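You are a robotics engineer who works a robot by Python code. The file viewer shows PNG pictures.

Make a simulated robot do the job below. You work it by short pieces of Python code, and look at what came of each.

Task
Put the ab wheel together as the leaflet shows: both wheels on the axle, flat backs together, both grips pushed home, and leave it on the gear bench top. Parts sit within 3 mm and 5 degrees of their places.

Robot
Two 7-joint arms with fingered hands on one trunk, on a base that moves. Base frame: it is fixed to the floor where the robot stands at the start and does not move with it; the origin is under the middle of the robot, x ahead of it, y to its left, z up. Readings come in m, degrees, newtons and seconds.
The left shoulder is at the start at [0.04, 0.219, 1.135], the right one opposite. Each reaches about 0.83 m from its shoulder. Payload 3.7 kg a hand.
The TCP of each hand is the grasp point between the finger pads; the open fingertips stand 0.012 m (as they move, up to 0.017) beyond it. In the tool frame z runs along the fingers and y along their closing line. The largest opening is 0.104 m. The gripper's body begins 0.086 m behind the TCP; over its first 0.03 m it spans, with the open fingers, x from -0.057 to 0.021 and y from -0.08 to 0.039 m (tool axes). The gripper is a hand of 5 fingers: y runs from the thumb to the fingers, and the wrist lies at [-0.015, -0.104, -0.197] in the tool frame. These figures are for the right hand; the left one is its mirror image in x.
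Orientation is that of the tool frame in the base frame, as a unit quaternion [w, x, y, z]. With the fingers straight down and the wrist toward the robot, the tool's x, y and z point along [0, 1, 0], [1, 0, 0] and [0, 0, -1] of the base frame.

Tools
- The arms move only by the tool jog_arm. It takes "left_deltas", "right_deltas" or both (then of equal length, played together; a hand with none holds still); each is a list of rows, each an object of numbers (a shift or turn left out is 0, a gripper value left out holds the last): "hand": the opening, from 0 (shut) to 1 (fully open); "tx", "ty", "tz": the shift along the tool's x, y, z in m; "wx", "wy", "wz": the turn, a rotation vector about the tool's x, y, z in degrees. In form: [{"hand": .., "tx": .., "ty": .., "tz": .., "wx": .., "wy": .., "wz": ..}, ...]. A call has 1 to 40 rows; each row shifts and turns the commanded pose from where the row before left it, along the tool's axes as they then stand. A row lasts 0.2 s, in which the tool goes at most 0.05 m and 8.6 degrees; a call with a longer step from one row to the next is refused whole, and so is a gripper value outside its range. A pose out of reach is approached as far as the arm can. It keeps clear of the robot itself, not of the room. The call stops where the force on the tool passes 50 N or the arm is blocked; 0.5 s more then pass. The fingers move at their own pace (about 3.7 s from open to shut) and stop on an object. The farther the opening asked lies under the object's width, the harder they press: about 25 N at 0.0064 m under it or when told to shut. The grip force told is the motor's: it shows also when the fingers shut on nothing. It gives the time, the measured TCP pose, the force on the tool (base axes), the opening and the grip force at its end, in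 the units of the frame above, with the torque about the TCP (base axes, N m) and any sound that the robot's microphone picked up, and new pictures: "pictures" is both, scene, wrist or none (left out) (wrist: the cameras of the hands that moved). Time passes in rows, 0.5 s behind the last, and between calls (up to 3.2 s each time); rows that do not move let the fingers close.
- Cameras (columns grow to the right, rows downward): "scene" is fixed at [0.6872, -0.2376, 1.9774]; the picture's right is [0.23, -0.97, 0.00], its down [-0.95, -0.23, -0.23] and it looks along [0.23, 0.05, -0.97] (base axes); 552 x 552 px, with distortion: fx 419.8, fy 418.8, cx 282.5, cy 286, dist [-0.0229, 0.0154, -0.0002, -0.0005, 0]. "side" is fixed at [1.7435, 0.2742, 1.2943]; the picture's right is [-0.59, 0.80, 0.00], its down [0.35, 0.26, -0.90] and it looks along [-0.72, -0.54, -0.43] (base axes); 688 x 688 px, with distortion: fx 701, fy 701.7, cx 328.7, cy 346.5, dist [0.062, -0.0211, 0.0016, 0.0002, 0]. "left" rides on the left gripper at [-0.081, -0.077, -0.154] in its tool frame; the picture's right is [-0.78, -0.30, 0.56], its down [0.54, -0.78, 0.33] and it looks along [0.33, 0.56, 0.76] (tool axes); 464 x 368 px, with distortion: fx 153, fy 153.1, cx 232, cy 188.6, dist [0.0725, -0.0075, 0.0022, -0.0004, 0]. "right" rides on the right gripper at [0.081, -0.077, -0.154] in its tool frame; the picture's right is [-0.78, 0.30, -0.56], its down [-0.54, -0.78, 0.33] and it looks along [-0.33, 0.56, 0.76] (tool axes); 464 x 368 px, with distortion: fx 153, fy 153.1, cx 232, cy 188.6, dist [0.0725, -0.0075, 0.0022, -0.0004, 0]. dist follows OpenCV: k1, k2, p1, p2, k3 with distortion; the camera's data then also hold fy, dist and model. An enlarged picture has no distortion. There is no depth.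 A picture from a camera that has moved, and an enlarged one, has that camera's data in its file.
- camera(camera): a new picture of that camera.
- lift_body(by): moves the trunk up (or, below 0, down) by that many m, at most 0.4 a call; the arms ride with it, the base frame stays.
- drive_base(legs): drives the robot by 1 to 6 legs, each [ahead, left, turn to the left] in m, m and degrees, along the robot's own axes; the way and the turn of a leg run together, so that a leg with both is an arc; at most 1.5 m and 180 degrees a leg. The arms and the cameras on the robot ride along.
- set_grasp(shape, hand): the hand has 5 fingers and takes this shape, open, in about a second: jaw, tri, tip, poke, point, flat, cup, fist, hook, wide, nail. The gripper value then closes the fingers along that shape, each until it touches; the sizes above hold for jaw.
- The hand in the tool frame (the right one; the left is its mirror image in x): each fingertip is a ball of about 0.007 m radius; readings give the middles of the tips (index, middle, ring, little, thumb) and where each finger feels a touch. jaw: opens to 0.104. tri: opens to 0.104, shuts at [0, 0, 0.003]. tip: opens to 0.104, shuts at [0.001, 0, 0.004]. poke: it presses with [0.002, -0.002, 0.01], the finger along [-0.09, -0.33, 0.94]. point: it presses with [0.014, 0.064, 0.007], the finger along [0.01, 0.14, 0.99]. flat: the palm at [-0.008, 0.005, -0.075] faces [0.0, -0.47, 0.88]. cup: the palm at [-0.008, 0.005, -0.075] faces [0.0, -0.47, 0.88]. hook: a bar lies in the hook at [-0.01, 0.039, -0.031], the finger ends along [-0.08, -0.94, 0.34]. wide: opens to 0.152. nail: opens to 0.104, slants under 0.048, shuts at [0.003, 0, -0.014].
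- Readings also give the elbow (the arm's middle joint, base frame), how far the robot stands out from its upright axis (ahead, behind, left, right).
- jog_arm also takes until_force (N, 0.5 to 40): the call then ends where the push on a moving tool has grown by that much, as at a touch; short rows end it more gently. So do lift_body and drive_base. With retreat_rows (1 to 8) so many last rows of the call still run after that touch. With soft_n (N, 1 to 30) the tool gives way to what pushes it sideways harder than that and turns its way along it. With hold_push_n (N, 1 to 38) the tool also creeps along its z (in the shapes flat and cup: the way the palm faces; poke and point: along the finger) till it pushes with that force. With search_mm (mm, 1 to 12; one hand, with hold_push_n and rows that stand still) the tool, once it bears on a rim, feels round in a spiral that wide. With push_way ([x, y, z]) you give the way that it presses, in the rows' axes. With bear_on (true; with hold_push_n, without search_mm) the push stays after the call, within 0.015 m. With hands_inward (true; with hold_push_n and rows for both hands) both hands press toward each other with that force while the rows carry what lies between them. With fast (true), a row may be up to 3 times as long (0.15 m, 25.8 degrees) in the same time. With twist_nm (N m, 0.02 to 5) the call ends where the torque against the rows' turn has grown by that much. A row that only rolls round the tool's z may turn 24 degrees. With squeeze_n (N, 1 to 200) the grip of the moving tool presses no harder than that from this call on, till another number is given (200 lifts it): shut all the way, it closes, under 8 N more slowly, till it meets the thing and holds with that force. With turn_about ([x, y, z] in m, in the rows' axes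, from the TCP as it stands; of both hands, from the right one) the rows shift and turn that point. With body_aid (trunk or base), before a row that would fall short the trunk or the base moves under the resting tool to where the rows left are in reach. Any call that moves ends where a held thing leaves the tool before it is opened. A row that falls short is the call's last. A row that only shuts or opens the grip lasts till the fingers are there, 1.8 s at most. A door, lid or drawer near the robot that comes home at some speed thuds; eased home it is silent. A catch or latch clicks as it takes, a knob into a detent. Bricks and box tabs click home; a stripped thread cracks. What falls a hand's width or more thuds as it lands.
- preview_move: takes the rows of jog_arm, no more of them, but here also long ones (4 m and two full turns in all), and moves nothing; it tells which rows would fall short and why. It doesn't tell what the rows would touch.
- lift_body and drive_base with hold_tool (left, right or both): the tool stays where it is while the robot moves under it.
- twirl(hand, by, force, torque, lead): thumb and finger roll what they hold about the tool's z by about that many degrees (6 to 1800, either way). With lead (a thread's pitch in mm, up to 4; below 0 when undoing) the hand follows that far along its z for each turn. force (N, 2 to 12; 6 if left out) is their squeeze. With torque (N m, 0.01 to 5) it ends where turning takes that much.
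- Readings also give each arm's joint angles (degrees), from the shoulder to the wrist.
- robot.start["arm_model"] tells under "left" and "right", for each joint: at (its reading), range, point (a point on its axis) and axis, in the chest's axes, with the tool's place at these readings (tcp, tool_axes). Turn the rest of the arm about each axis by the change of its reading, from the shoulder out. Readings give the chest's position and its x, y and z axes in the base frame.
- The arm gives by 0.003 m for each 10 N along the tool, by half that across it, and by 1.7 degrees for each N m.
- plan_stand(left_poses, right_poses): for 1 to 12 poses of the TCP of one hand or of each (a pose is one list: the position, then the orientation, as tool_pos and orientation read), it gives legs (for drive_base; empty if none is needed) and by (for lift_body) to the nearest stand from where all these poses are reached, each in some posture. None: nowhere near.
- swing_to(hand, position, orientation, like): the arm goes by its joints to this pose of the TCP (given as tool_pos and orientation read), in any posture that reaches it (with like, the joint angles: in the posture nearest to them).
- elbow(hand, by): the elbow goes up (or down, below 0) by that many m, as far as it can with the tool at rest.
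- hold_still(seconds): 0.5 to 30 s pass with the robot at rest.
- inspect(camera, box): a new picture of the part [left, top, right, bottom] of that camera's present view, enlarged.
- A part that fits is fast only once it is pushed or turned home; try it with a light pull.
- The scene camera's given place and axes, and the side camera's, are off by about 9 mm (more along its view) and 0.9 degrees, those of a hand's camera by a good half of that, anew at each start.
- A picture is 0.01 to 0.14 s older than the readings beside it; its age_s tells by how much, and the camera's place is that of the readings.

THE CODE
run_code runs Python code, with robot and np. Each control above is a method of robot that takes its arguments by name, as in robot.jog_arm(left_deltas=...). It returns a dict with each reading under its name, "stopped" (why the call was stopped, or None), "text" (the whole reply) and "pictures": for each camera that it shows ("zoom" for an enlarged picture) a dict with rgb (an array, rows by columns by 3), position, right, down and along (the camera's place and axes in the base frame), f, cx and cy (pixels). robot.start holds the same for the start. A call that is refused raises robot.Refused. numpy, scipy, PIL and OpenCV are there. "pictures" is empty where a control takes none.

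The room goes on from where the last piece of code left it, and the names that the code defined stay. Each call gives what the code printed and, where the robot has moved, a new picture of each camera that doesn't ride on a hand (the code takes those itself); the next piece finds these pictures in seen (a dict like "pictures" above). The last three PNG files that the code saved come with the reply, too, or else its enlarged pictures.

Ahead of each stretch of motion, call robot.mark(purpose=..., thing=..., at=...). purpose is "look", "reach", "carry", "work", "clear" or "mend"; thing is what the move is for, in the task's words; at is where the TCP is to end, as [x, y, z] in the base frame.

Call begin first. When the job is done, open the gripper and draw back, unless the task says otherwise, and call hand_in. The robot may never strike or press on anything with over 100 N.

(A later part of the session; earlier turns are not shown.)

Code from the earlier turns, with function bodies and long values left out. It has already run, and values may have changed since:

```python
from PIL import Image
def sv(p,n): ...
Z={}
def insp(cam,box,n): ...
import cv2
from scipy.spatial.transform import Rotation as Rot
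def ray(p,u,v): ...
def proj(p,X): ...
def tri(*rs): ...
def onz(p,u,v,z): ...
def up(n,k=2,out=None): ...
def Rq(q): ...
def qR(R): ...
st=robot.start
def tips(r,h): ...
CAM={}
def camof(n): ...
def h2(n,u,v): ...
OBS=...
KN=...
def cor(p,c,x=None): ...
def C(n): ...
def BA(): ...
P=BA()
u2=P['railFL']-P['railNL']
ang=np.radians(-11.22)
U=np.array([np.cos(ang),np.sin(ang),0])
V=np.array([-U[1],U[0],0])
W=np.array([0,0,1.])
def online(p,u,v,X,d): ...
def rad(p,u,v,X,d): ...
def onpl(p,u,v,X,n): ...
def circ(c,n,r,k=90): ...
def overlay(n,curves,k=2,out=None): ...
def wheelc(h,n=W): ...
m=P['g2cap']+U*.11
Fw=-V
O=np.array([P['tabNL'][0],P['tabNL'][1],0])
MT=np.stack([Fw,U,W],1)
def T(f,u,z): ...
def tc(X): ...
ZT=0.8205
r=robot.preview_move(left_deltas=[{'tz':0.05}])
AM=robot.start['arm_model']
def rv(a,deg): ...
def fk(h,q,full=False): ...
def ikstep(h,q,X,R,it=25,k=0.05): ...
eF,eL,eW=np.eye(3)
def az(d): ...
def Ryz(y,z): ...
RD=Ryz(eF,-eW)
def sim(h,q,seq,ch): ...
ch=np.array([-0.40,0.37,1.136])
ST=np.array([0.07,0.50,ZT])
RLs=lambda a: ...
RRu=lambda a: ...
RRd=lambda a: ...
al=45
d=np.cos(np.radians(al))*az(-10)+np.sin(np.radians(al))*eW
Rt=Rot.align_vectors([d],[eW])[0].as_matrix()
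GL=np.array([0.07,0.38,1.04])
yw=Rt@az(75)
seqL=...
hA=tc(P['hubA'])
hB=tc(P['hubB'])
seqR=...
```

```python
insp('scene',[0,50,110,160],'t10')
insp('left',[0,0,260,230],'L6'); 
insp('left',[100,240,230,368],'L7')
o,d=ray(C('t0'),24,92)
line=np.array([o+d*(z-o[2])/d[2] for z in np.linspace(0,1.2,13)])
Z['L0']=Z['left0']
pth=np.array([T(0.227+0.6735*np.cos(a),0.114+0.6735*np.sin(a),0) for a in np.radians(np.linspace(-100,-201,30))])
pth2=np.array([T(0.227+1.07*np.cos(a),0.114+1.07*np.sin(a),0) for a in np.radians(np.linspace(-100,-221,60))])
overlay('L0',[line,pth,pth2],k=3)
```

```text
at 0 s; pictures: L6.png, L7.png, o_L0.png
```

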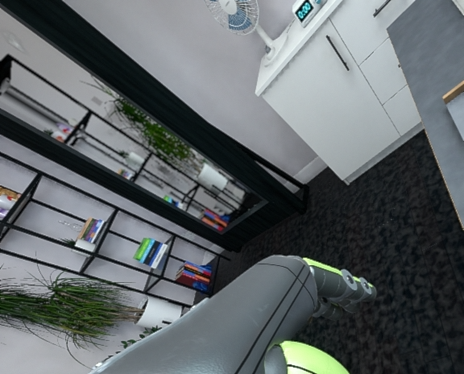

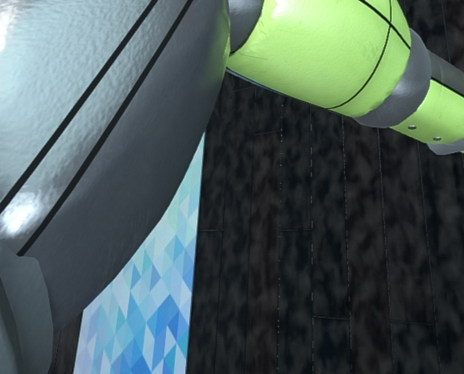

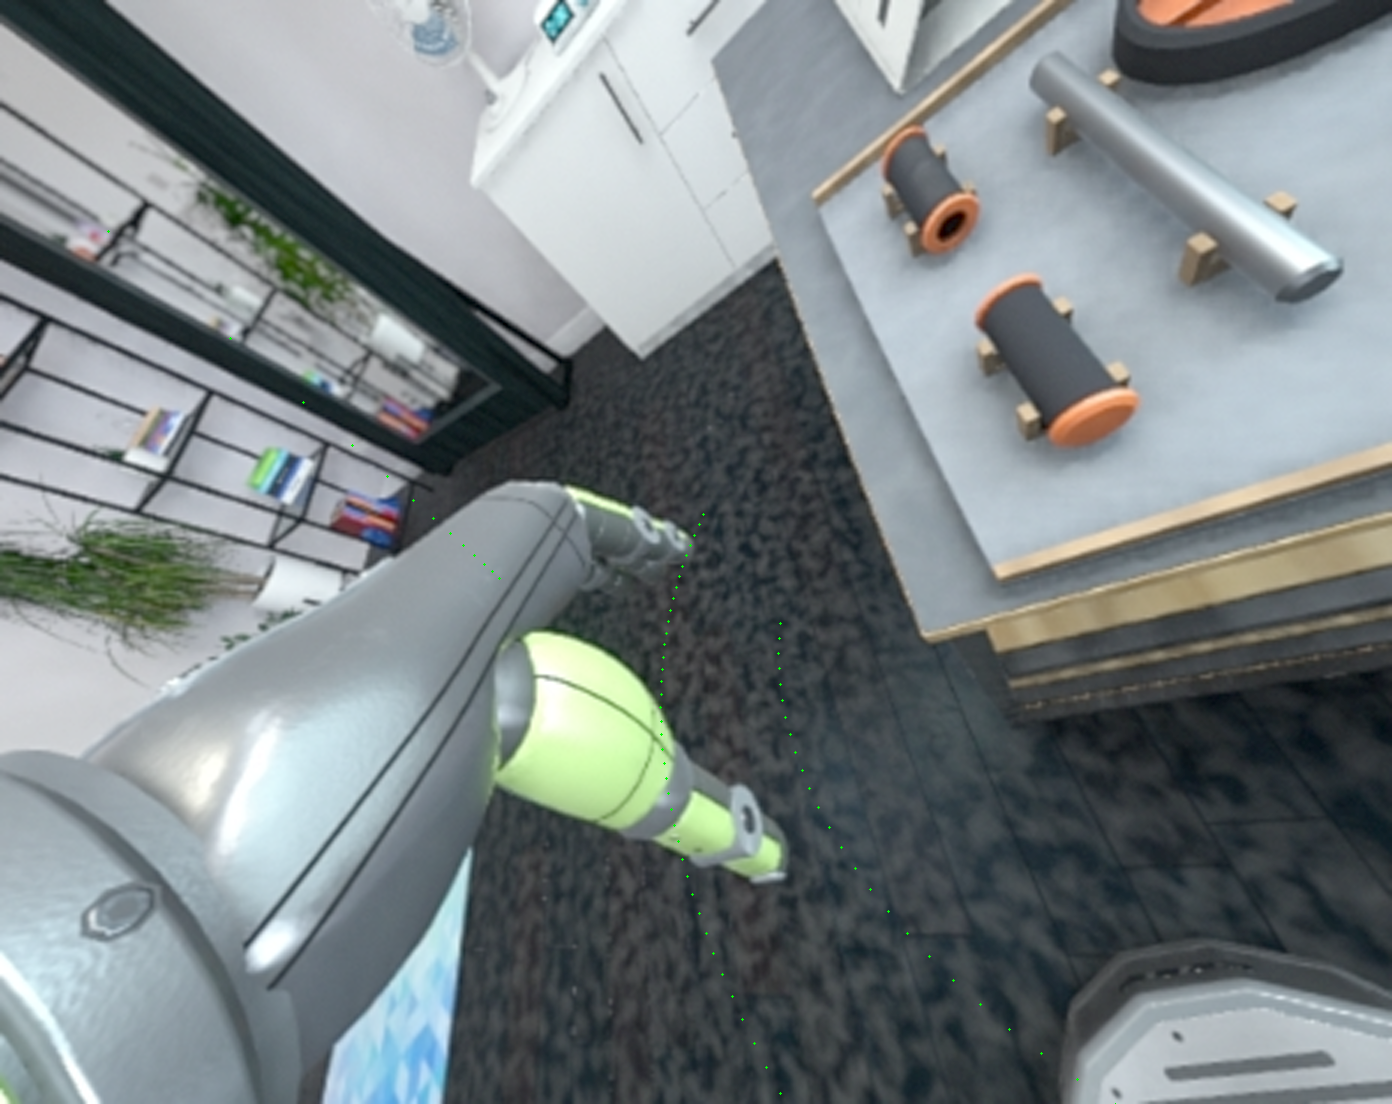

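```python
def twist(cur,tgt):
    th=np.radians(cur[2]);d=np.array(tgt[:2])-cur[:2];d=np.array([[np.cos(th),np.sin(th)],[-np.sin(th),np.cos(th)]])@d
    w=np.radians(tgt[2]-cur[2])
    A=np.eye(2) if abs(w)<1e-6 else np.array([[np.sin(w),-(1-np.cos(w))],[1-np.cos(w),np.sin(w)]])/w
    return np.r_[np.linalg.solve(A,d),np.degrees(w)]
tgt=np.r_[T(-0.40,0.35,0)[:2],-101.22]
tw=twist(np.array(st['robot x, y, heading']),tgt);print(tw)
robot.mark(purpose='reach',thing='axle and first grip',at=[float(x) for x in T(.137,.418,.998)])
r=robot.drive_base(legs=[[float(x) for x in tw*0.8]]);print(r['stopped'],r['robot x, y, heading'])
tw2=twist(np.array(r['robot x, y, heading']),tgt);print(tw2)
if r['stopped'] is None and np.linalg.norm(tw2[:2]-0.2*tw[:2])<0.1:
    r=robot.drive_base(legs=[[float(x) for x in tw2]])
print(r['text']);last=r
```

```text
[   0.4242    1.1006 -101.42  ]
None [0.7608, 0.4236, -79.7]
[  0.0996   0.222  -21.52  ]
time_s: 7.8
left_tool_pos: [0.9466, -0.217, 0.9963]
left_orientation: [-0.002, 0.995, -0.098, 0.001]
left_wrist_force: [-0.1, -0.4, -1.6]
left_ft_torque: [0.02, -0.02, 0.0]
left_width: 0.1038
left_finger_force: 0.1
left_shape: jaw
left_fingertips: [[-0.0063, 0.0584, 0.0025], [0.0107, 0.0591, 0.0038], [0.0281, 0.0601, 0.0002], [0.0432, 0.0573, -0.019], [-0.0011, -0.0593, 0.0019]]
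left_joint angles: [64.1, 15.3, -43.9, 101.5, 31.0, -109.6, 48.7]
left_elbow: [1.204, -0.0512, 1.0114]
right_tool_pos: [0.5426, 0.0043, 1.1014]
right_orientation: [-0.001, 0.995, -0.098, 0.001]
right_wrist_force: [-0.3, 0.3, -0.4]
right_ft_torque: [-0.03, -0.03, 0.04]
right_width: 0.1037
right_finger_force: 0.0
right_shape: jaw
right_fingertips: [[0.006, 0.0578, 0.0029], [-0.011, 0.0585, 0.004], [-0.0272, 0.0588, 0.0005], [-0.0431, 0.0576, -0.0181], [0.0003, -0.059, 0.0021]]
right_joint angles: [54.2, 70.6, -9.4, 119.3, 77.6, -106.3, 32.0]
right_elbow: [0.4492, 0.2865, 1.0888]
trunk travel left (down, up): [-0.372, 0.099]
robot x, y, heading: [0.9851, 0.3229, -101.2]
stands out: [0.613, 0.361, 0.358, 0.594]
chest position: [0.9813, 0.3205, 1.1356]
chest axes: [[-0.1951, -0.9808, -0.0019], [0.9808, -0.1951, 0.0013], [-0.0016, -0.0016, 1.0]]
at 8 s; pictures: scene, side
```

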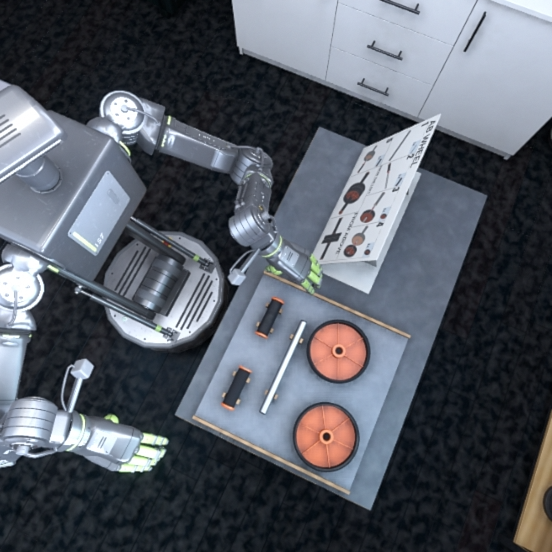

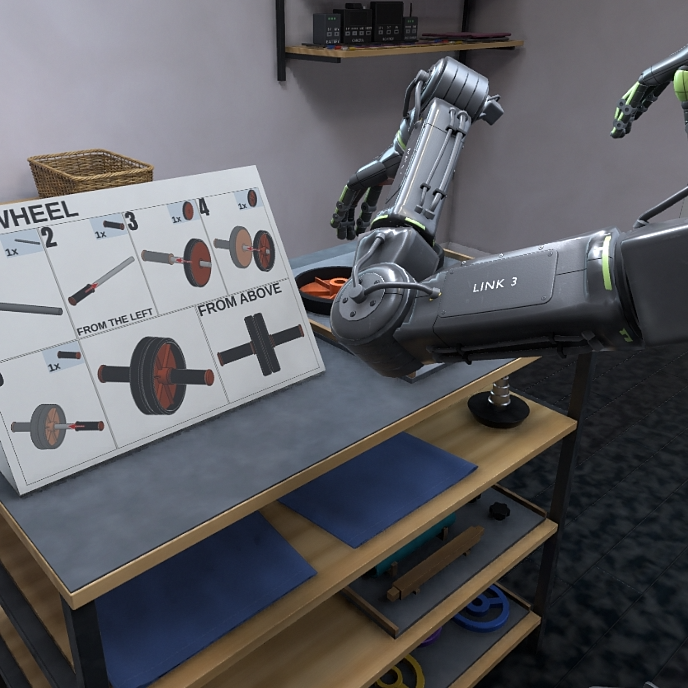

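```python
cnt=[0]
def look(cam,X,half,name=None):
    p=cor(robot.camera(camera=cam)['pictures'][cam],cam)
    u,v=proj(p,X)[0];H,Wd=p['rgb'].shape[:2];hv=half*H/Wd
    u=min(max(u,half),Wd-half);v=min(max(v,hv),H-hv)
    cnt[0]+=1;n=name or f'{cam}_{cnt[0]}';CAM[n]=cam
    z=robot.inspect(camera=cam,box=[int(round(u-half)),int(round(v-hv)),int(round(u+half)),int(round(v+hv))]);Z[n]=z['pictures']['zoom']
    return n
PP=np.array(list(P.values()))
for n,c,X,h in [('La','left',T(.15,.335,.853),60),('Lb','left',T(.16,.14,.853),42),('Ra','right',T(.16,.17,.853),50)]:
    look(c,X,h,n);overlay(n,[PP])
    print(n,{k:np.round((proj(C(n),P[k])[0]+.5)*2-.5,1).tolist() for k in P if k[0] in 'ag'})
```

```text
La {'aFL': [464.4, 165.4], 'aFR': [397.5, 80.2], 'aNL': [1281.5, -302.1], 'aNR': [1145.6, -375.7], 'g1FL': [496.2, 663.7], 'g1NL': [805.9, 531.5], 'g1FR': [386.4, 480.3], 'g1NR': [660.9, 344.6], 'g2FL': [1841.8, 94.2], 'g2NL': [2460.6, -168.7], 'g2FR': [1538.0, -84.0], 'g2NR': [2048.3, -335.2], 'g1mouth': [860.3, 372.6], 'g2cap': [2508.8, -386.2], 'axN': [1554.9, -535.4]}
Lb {'aFL': [-630.0, 998.1], 'aFR': [-729.1, 871.8], 'aNL': [580.9, 305.2], 'aNR': [379.5, 196.2], 'g1FL': [-582.9, 1736.4], 'g1NL': [-123.9, 1540.6], 'g1FR': [-745.7, 1464.7], 'g1NR': [-338.8, 1263.6], 'g2FL': [1411.3, 892.5], 'g2NL': [2328.3, 502.9], 'g2FR': [961.1, 628.4], 'g2NR': [1717.2, 256.2], 'g1mouth': [-43.3, 1305.0], 'g2cap': [2399.7, 180.6], 'axN': [986.1, -40.6]}
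Ra {'aFL': [-0.3, -55.5], 'aFR': [80.5, -104.3], 'aNL': [581.9, 337.8], 'aNR': [633.4, 281.7], 'g1FL': [-627.2, -21.2], 'g1NL': [-302.2, 169.8], 'g1FR': [-437.0, -106.8], 'g1NR': [-142.6, 77.6], 'g2FL': [338.0, 549.3], 'g2NL': [559.3, 679.5], 'g2FR': [437.1, 444.2], 'g2NR': [642.7, 573.2], 'g1mouth': [-102.5, 194.5], 'g2cap': [688.2, 676.1], 'axN': [764.4, 421.8]}
at 8 s; pictures: o_La.png, o_Lb.png, o_Ra.png
```

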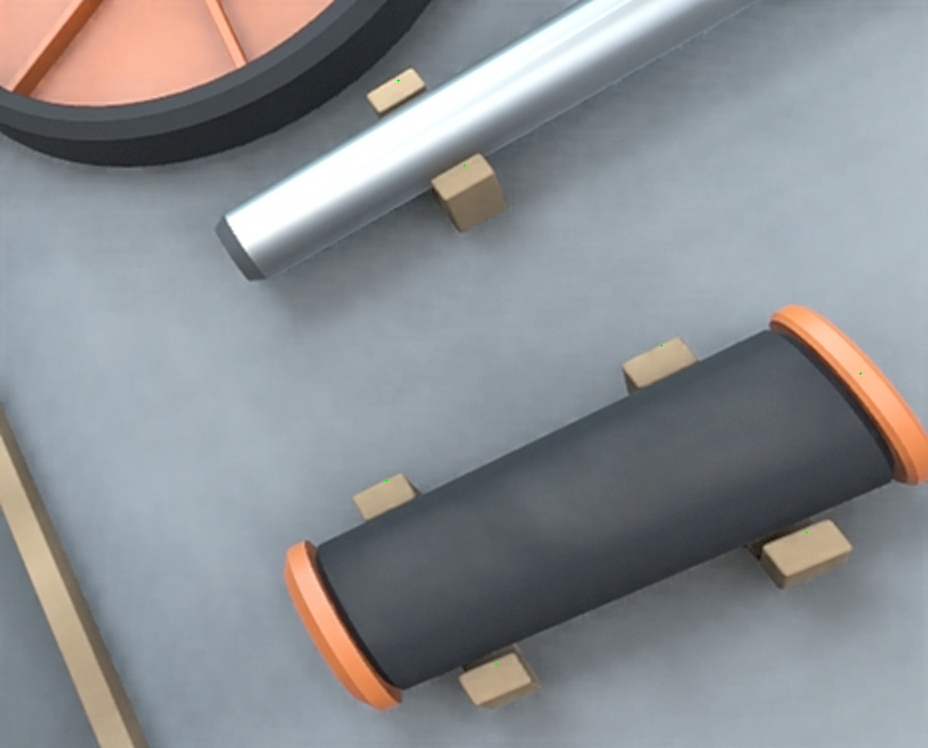

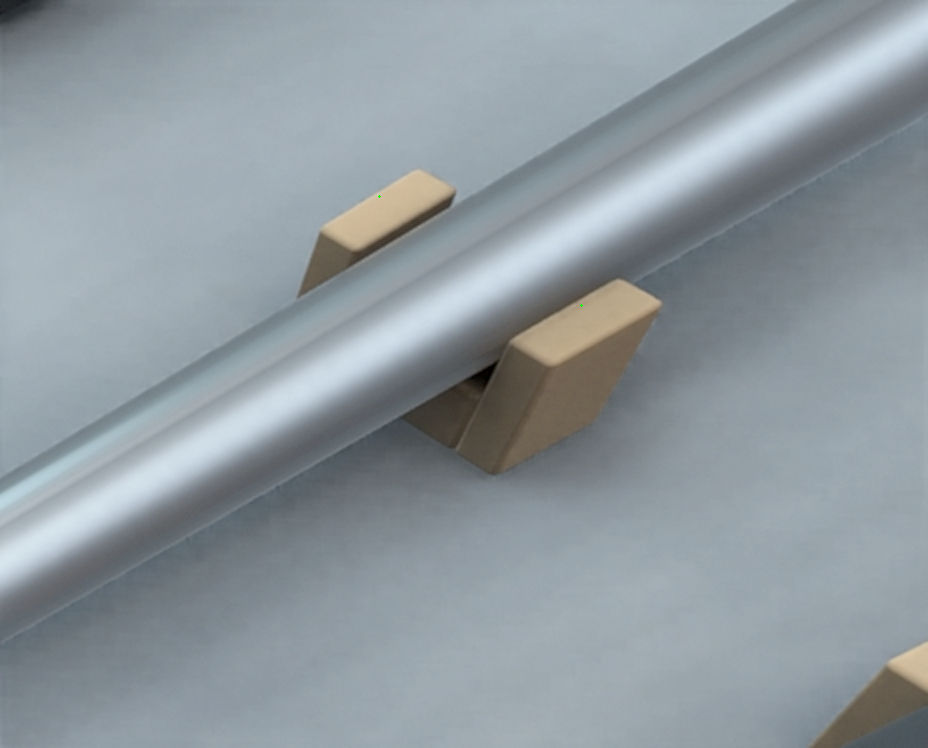

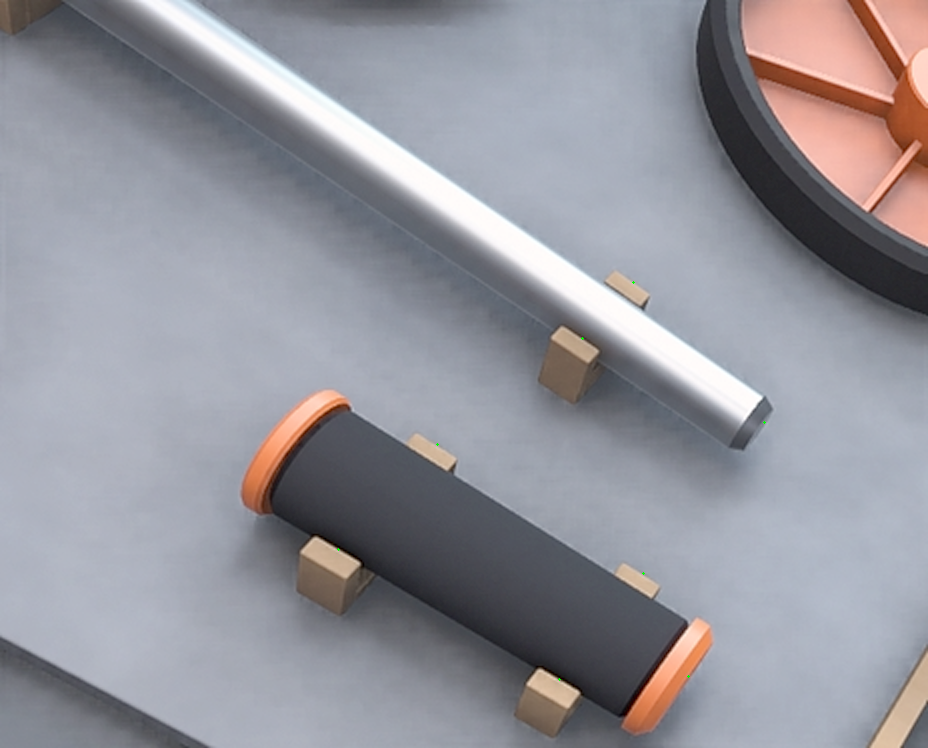

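```python
def tipc(n,r,h): return [circ(t,t-C(n)['position'],.007,24) for t in tips(r,h)]
for n,c,h in [('Sa','side','right'),('Sb','side','left'),('Ta','scene','right')]:
    look(c,np.array(last[h+'_tool_pos'])+[0,0,.04],60 if c=='side' else 48,n);overlay(n,tipc(n,last,h))
```

```text
at 8 s; pictures: o_Sa.png, o_Sb.png, o_Ta.png
```

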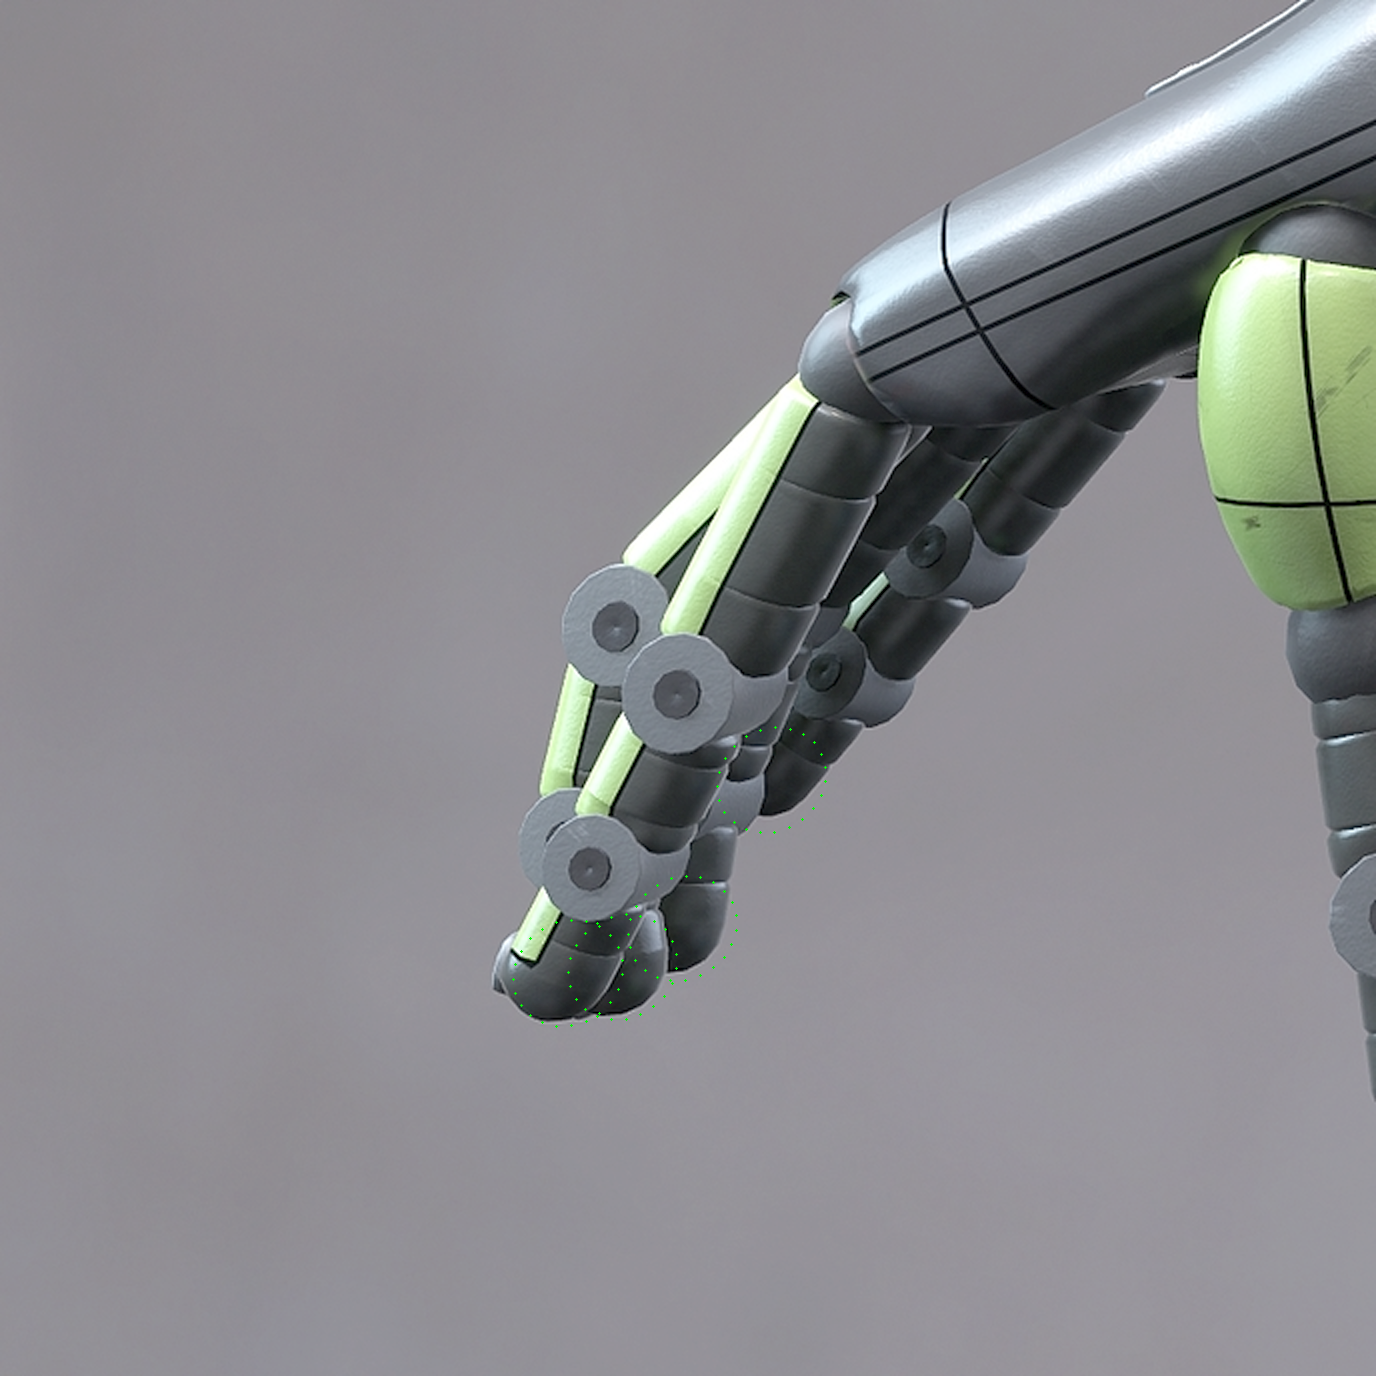

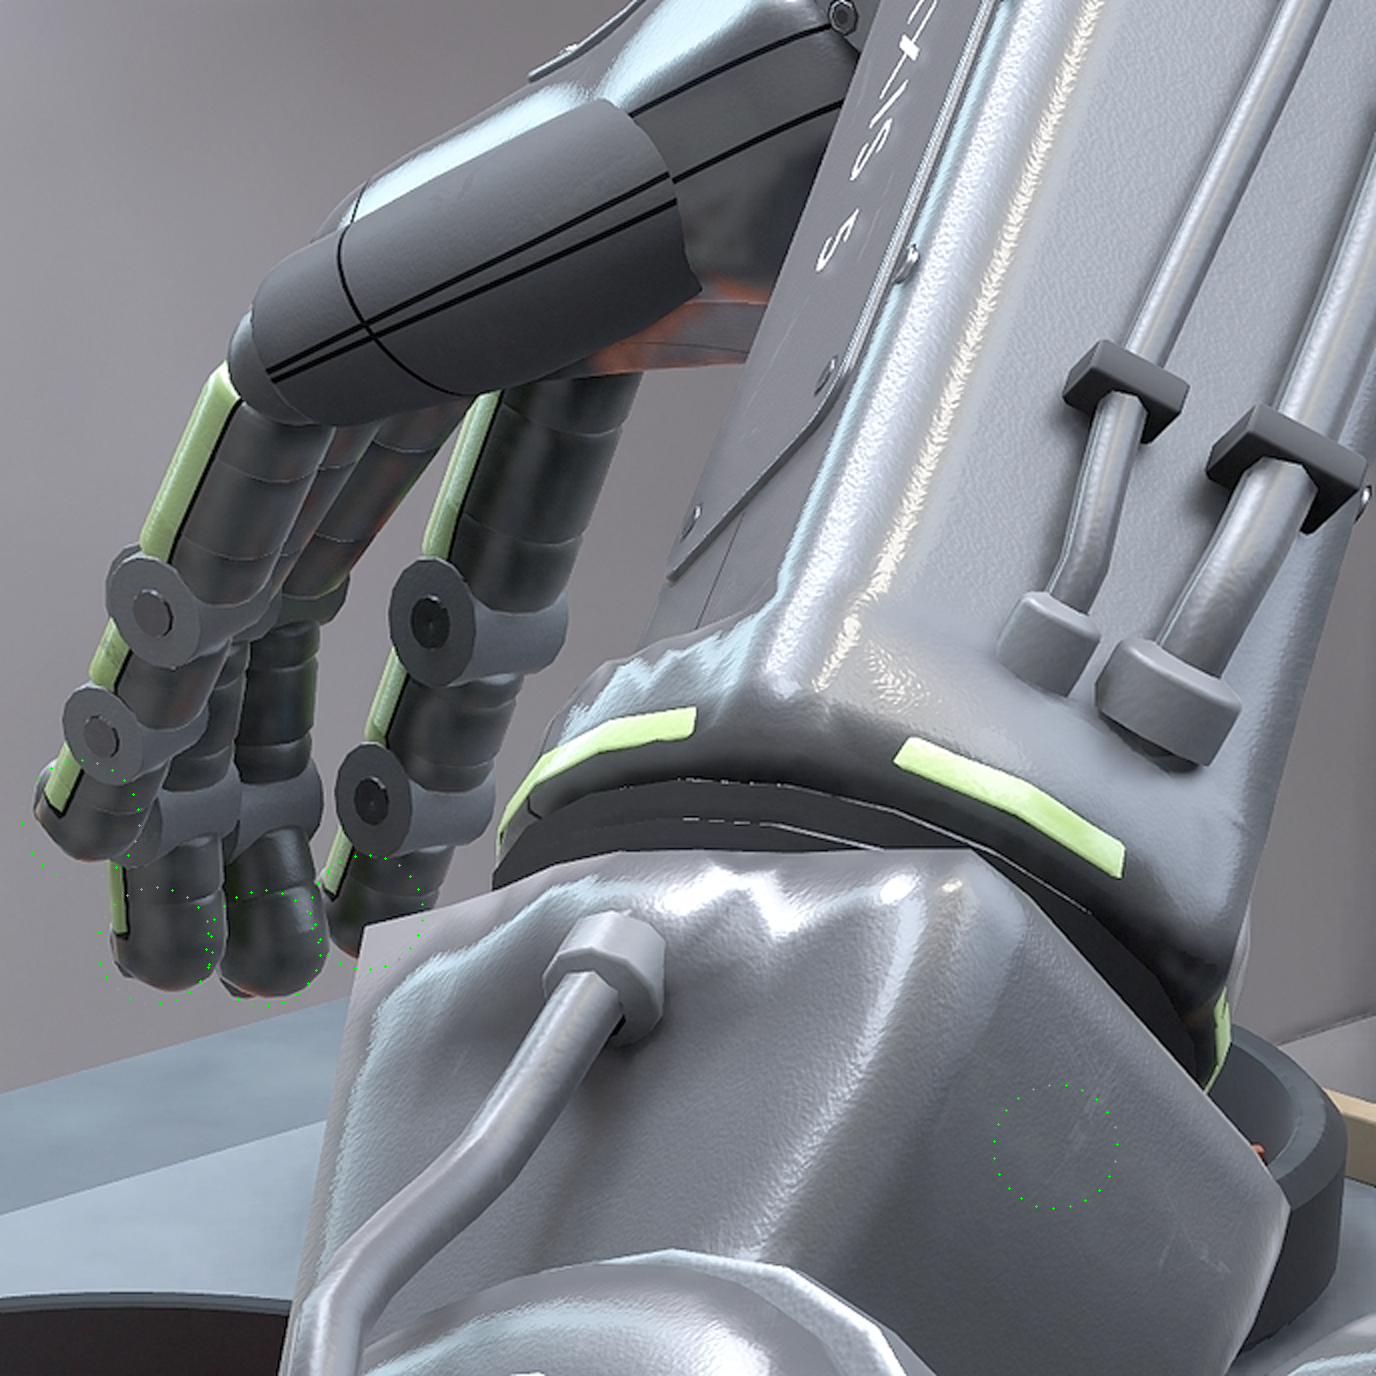

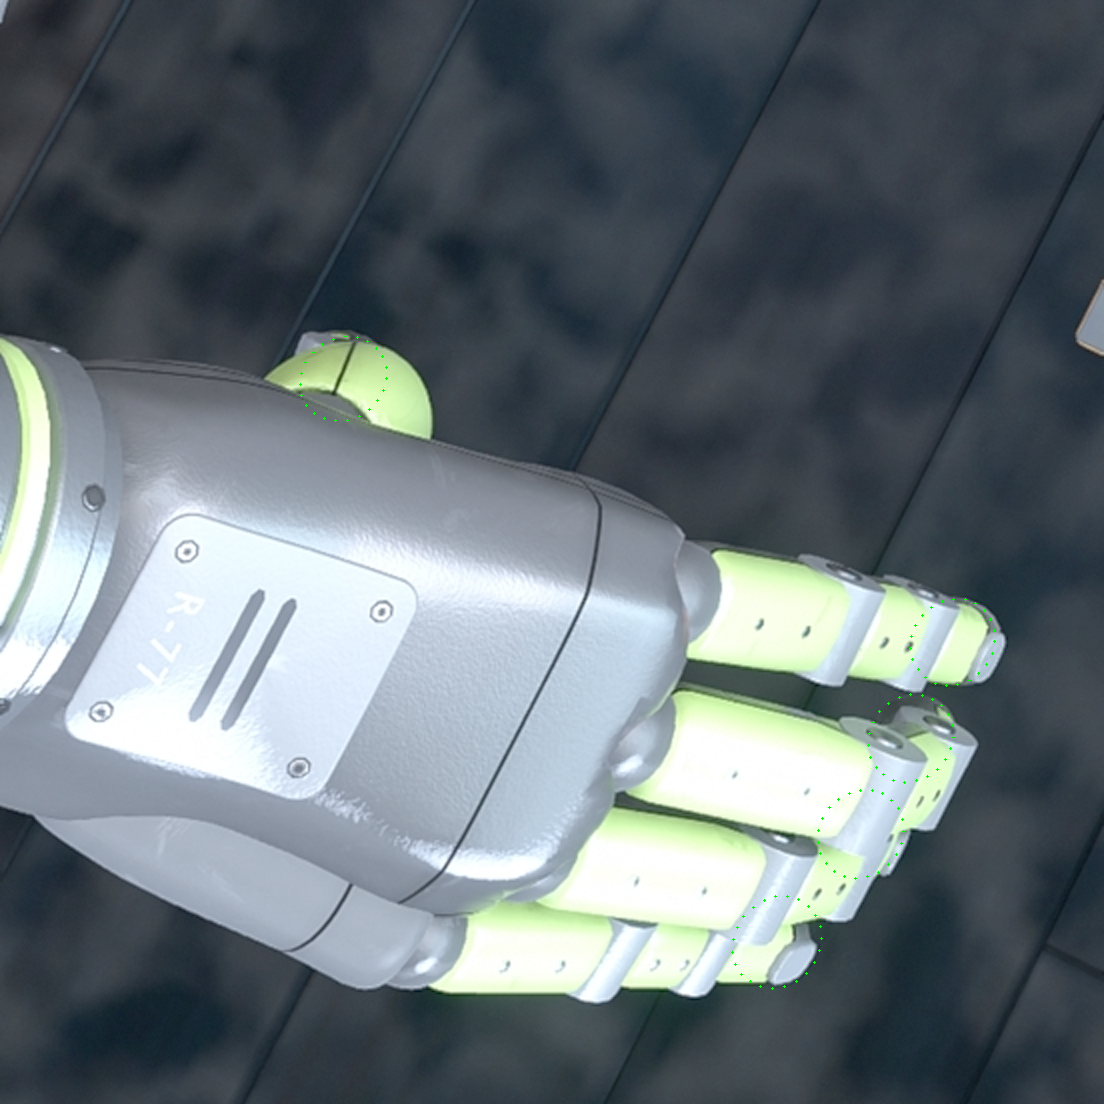

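```python
for k,o in [('aFL',h2('La',462.5,178)),('aFR',h2('La',396,91)),('g1FL',h2('La',495.5,680.5)),('g1NL',h2('La',806.5,548.5)),('g1FR',h2('La',385,496)),('g1NR',h2('La',660,363)),
 ('aNL',h2('Lb',585,322)),('aNR',h2('Lb',388,210)),('aNL',h2('Ra',575,344.5)),('aNR',h2('Ra',627,289)),('g2FL',h2('Ra',331,558.5)),('g2NL',h2('Ra',553,690)),('g2FR',h2('Ra',431,453)),('g2NR',h2('Ra',636,583))]:
    OBS[k].append(o)
KN=[k for k in KN if k[0] not in [('s5',103,466),('t7',349,454)]]
tr=tips(last,'right');tl=tips(last,'left')
KN+=[(h2('Sa',557,966),tr[0]),(h2('Sa',614,963),tr[1]),(h2('Sb',166,937),tl[2]),(h2('Sb',273,942),tl[1]),(h2('Ta',957,641),tr[0])]
P=BA()
for k in P: print(k,tc(P[k]))
for n,c,i in [('Lc','left',4),('Rc','right',4),('Ld','left',0)]:
    look(c,tips(last,c)[i],42,n);overlay(n,tipc(n,last,c))
```

```text
g2NR ('Ra', 317.75, 291.25) [ 0.3304 -1.5083]
tabNL ('t8', 89, 318.5) [-0.2712 -1.8738]
tabNL ('R4', 62.75, 177.75) [-0.5783  1.571 ]
('s5', 211, 537) [0.0017 1.9398]
('s5', 167, 541) [1.3897 0.0763]
('s5', 130, 529) [ 1.5186 -0.3032]
('s5', 328, 506) [0.2611 0.0754]
('s6', 585, 513) [-1.0533 -1.0101]
('s6', 652, 537) [-1.0094 -2.8607]
('t6', 431, 124) [1.3905 1.3116]
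('t7', 193, 385) [0.1699 3.299 ]
('R3', 295.25, 254.75) [0.4471 1.5396]
('Sa', 278.25, 482.75) [0.8272 0.8404]
('Sa', 306.75, 481.25) [0.4732 0.4347]
('Sb', 82.75, 468.25) [-0.1883  0.0461]
('Sb', 136.25, 470.75) [-0.0761 -0.2542]
('Ta', 478.25, 320.25) [-0.1394  1.1365]
scene [ 0.4496  0.8248 -0.27  ] [5.7635 2.514  1.1098]
side [-0.7465  0.0798 -0.4843] [ 0.1534 -1.5852  6.8396]
left [-0.2038 -0.358  -0.4781] [-1.6252 -5.6285  9.3043]
right [-0.1903  0.4292  0.0058] [-2.4674 -0.835  -6.3999]
hubA [0.3225 0.3317 0.8592]
hubB [0.3781 0.1191 0.8593]
aFL [0.1926 0.3142 0.8535]
aFR [0.2204 0.3144 0.8535]
aNL [0.1928 0.1547 0.8537]
aNR [0.2207 0.1546 0.8535]
g1FL [0.0961 0.3661 0.8532]
g1NL [0.0964 0.3065 0.8533]
g1FR [0.1375 0.3658 0.8528]
g1NR [0.1375 0.306  0.8522]
g2FL [0.0964 0.1625 0.853 ]
g2NL [0.0965 0.1027 0.853 ]
g2FR [0.1375 0.1626 0.8531]
g2NR [0.1375 0.1026 0.8531]
g1mouth [0.1176 0.2816 0.8521]
g2cap [0.1178 0.0765 0.8529]
axN [0.2057 0.1015 0.8529]
tabNL [-0.0012  0.0012  0.82  ]
railNL [0.0475 0.0152 0.8416]
railFL [0.047  0.4536 0.8416]
tabFL [-0.0021  0.9564  0.82  ]
railFR [0.4865 0.4537 0.8417]
at 8 s; pictures: o_Lc.png, o_Rc.png, o_Ld.png
```

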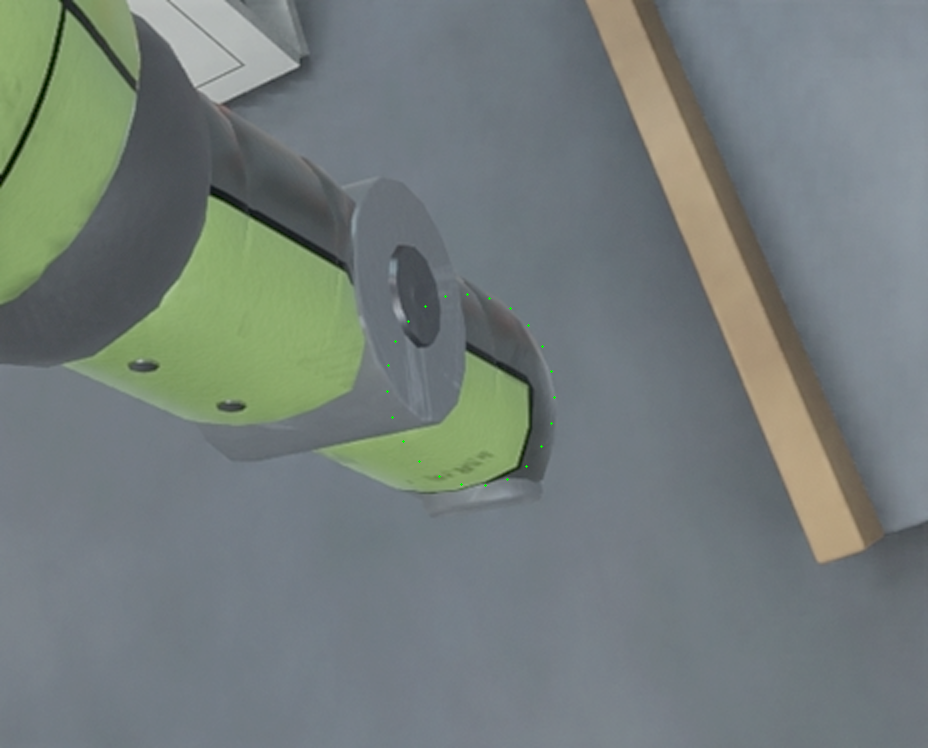

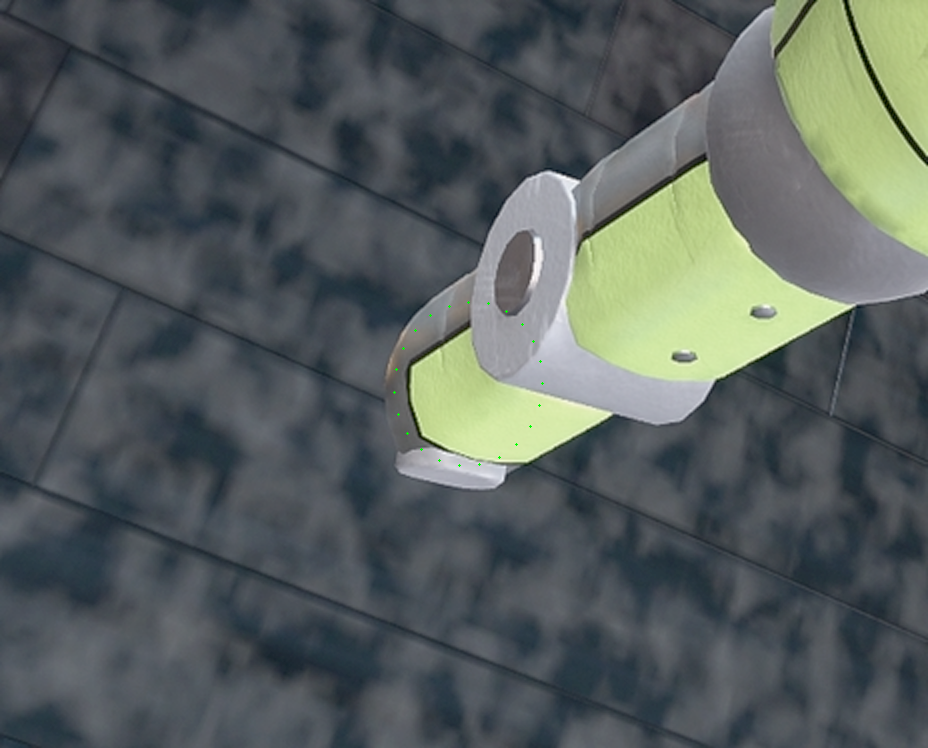

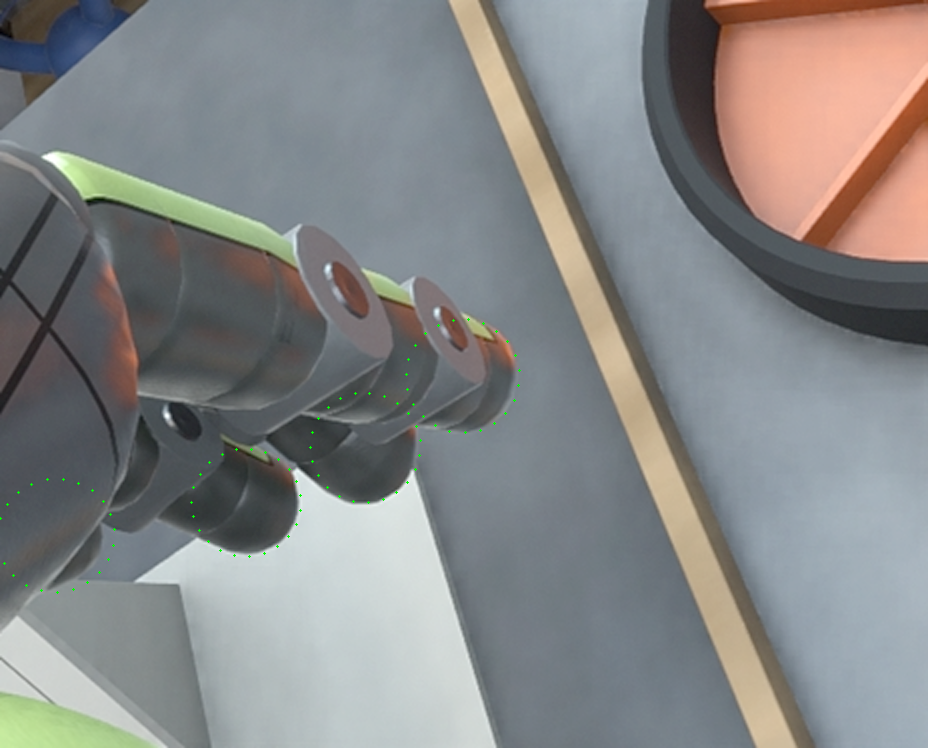

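```python
from scipy.interpolate import PchipInterpolator
from scipy.spatial.transform import Slerp
from scipy.ndimage import gaussian_filter1d
ZT=0.8202;ZTR=0.8302
def pose(h,r=None):
    r=r or last
    return tc(r[h+'_tool_pos']),MT.T@Rq(r[h+'_orientation'])
def dense(X0,R0,wps,v,w,smooth=0.7):
    Xs=[np.array(X0)]+[np.array(a[0],float) for a in wps];Rs=[R0]+[a[1] for a in wps]
    d=[max(np.linalg.norm(Xs[i+1]-Xs[i])/v,np.degrees(Rot.from_matrix(Rs[i+1]@Rs[i].T).magnitude())/w,1e-3) for i in range(len(wps))]
    s=np.r_[0,np.cumsum(d)];sl=Slerp(s,Rot.from_matrix(Rs))
    pc=PchipInterpolator(s,np.array(Xs))
    return s[-1],(lambda a:(pc(min(a,1)*s[-1]),sl(min(a*s[-1],s[-1])).as_matrix()))
def ease(n):
    k=np.arange(n)+.5;r=min(3.,n/2);v=np.minimum(1,np.minimum(k,n-k)/r);return np.cumsum(v)/v.sum()
def torows(X,R,ps,hands=None):
    rows=[]
    for i,(X1,R1) in enumerate(ps):
        t=R.T@(X1-X);w=np.degrees(Rot.from_matrix(R.T@R1).as_rotvec())
        row=dict(zip(['tx','ty','tz','wx','wy','wz'],[round(float(a),5) for a in np.r_[t,w]]))
        if hands is not None and hands[i] is not None: row['hand']=float(hands[i])
        rows.append(row);X,R=X1,R1
    return rows
def plan(left=None,right=None,lh=None,rh=None,v=0.03,w=7,n=None):
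    fs={h:dense(*pose(h),wp,v,w) for h,wp in (('left',left),('right',right)) if wp}
    n=n or int(np.ceil(max(f[0] for f in fs.values())))+3
    kw={}
    for h,f in fs.items():
        g=lh if h=='left' else rh;e=ease(n)
        hs=None if g is None else [g(a) if callable(g) else g for a in e]
        kw[h+'_deltas']=torows(*pose(h),[f[1](a) for a in e],hs)
    return kw
def show(r=None,hs=('left','right')):
    r=r or last
    print('t',r['time_s'],'stopped:',r['stopped'])
    std=set(robot.start.keys())
    for k in r:
        if k not in std: print(' *',k,r[k])
    for h in hs:
        X,R=pose(h,r)
        print(h,'X',X,'x',R[:,0].round(3),'y',R[:,1].round(3),'z',R[:,2].round(3))
        print('   F',(np.array(r[h+'_wrist_force'])@MT).round(1),'T',(np.array(r[h+'_ft_torque'])@MT).round(2),'w',r[h+'_width'],'g',r[h+'_finger_force'],'q',r[h+'_joint angles'],'elb',tc(r[h+'_elbow']).round(3))
        print('   tips',r[h+'_fingertips'])
    print('chest',tc(r['chest position']))
def jog(kw,quiet=False,**o):
    global last
    last=robot.jog_arm(**kw,**o)
    if not quiet or last['stopped']: show(hs=[k[:-7] for k in kw])
    return last
def pv(kw):
    r=robot.preview_move(**kw);print(len(list(kw.values())[0]),'rows:',r['text'].split('\n')[0] if 'every row' in r['text'] else r['text']);return 'every row is in reach' in r['text']
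def mark(p,t,X): robot.mark(purpose=p,thing=t,at=[round(float(x),4) for x in T(*X)])
RG1=rv(eL,-8)@rv(eF,5)@RD
XG1=np.array([0.1176,0.3252,0.8522])+0.002*RG1[:,2]
kw=plan(left=[(XG1-0.045*RG1[:,2],RG1)],lh=0.55,v=0.022)
if pv(kw):
    mark('reach','first grip',XG1);jog(kw)
    n=look('left',T(*XG1),60,'Le');overlay(n,[np.array(list(P.values()))]+tipc(n,last,'left'))
    print({k:np.round((proj(C(n),P[k])[0]+.5)*2-.5,1).tolist() for k in P if k[:2]=='g1'})
print(XG1-0.045*RG1[:,2],RG1.T)
```

```text
10 rows: every row is in reach
t 10.9 stopped: None
 * left joints allow a turn about the tool's z of [170.0, -110.0]
left X [0.1112 0.322  0.8953] x [-0.009  0.996  0.084] y [ 0.99  -0.003  0.14 ] z [ 0.14   0.084 -0.987]
   F [0.7 0.9 0.3] T [-0.04 -0.03 -0.02] w 0.0566 g 0.2 q [63.0, 8.4, -70.7, 99.6, 18.6, -100.9, 69.1] elb [-0.077  0.601  0.998]
   tips [[-0.0052, 0.036, 0.0043], [0.0108, 0.0364, 0.0039], [0.0273, 0.0358, -0.0002], [0.0424, 0.0386, -0.012], [-0.0002, -0.0367, 0.003]]
chest [-0.3995  0.3501  1.1344]
{'g1FL': [316.5, 591.8], 'g1NL': [592.5, 444.6], 'g1FR': [276.1, 381.9], 'g1NR': [516.2, 231.9], 'g1mouth': [676.2, 256.8]}
[0.1116 0.3215 0.8946] [[-0.0121  0.9962  0.0863]
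 [ 0.9903  0.      0.1392]
 [ 0.1386  0.0872 -0.9865]]
at 11 s; pictures: scene, side, o_Le.png
```

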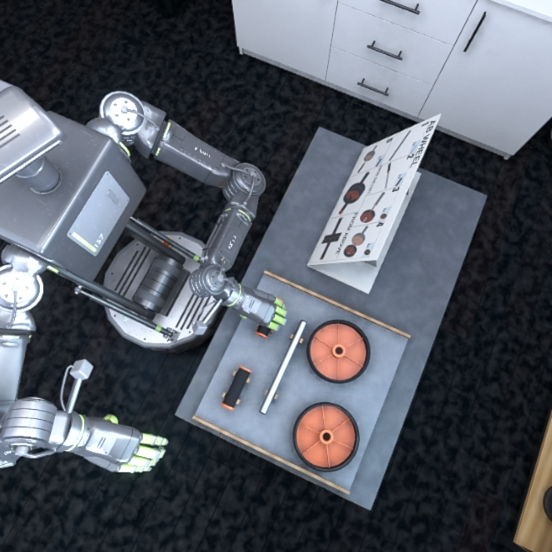

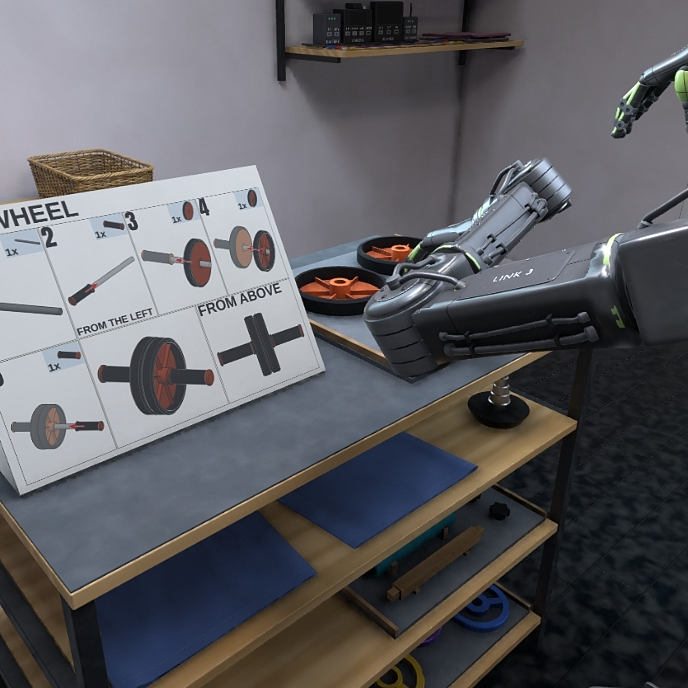

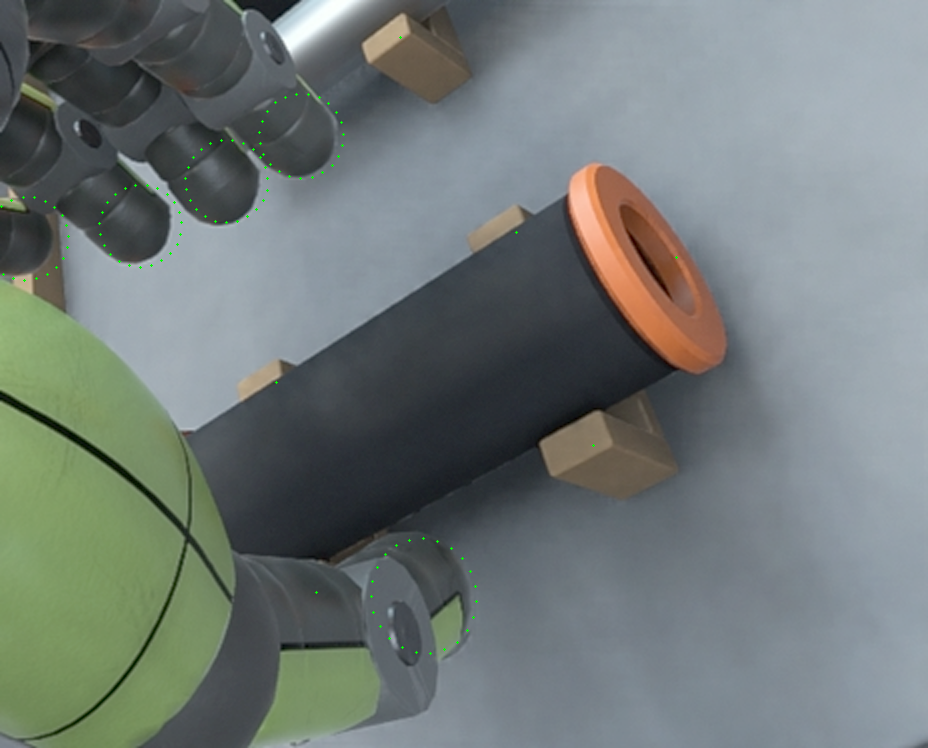

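```python
print(tc(onz(C('Le'),*h2('',580+6,444)[1:],P['g1NL'][2]))-tc(P['g1NL']),tc(onz(C('Le'),*h2('',659+6,259)[1:],P['g1mouth'][2]))-tc(P['g1mouth']))
OBS['g1NL'].append(h2('Le',580,444));OBS['g1mouth'].append(h2('Le',659,259));OBS['aFL'].append(h2('Le',388,38))
XG1=XG1+[0.0006,0.001,0]
kw=plan(left=[(XG1,RG1)],v=0.012)
jog(kw,until_force=8)
if last['stopped'] is None:
    jog({'left_deltas':[{'hand':0.0}]})
    n=look('left',T(*XG1),60,'Lf');overlay(n,[np.array(list(P.values()))]+tipc(n,last,'left'))
```

```text
[0.0006 0.001  0.    ] [0.0007 0.0018 0.    ]
t 13.2 stopped: None
 * left joints allow a turn about the tool's z of [160.0, -100.0]
left X [0.1174 0.3265 0.8506] x [-0.017  0.996  0.087] y [0.99  0.005 0.138] z [ 0.137  0.088 -0.987]
   F [-0.4 -0.8 -0.2] T [ 0.02  0.   -0.01] w 0.0566 g 0.0 q [59.2, 9.3, -73.0, 96.5, 14.9, -95.6, 70.2] elb [-0.088  0.607  0.976]
   tips [[-0.0052, 0.036, 0.0043], [0.0108, 0.0364, 0.0039], [0.0273, 0.0358, -0.0002], [0.0424, 0.0386, -0.012], [-0.0002, -0.0367, 0.003]]
chest [-0.3994  0.3501  1.1344]
t 15.3 stopped: None
 * left_mean force [0.1, -0.75, 0.31]
 * left_touch [[-0.0055, 0.0158, 0.0023], [0.0117, 0.0158, 0.0034], [0.0279, 0.0145, 0.0013], None, [-0.0011, -0.0157, 0.0012]]
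 * right_mean force [0.08, 0.05, 0.03]
 * left joints allow a turn about the tool's z of [160.0, -100.0]
left X [0.1178 0.3268 0.8508] x [-0.015  0.996  0.089] y [0.99  0.003 0.138] z [ 0.137  0.09  -0.986]
   F [2.4 0.2 0.4] T [ 0.01  0.06 -0.05] w 0.0243 g 25.4 q [59.2, 9.4, -73.0, 96.5, 15.0, -95.5, 70.0] elb [-0.083  0.605  0.976]
   tips [[-0.0064, 0.0203, 0.0037], [0.0126, 0.0199, 0.0039], [0.0281, 0.0193, 0.0007], [0.0431, 0.0162, -0.012], [-0.001, -0.021, 0.0027]]
chest [-0.3992  0.3502  1.1344]
at 15 s; pictures: scene, side, o_Lf.png
```

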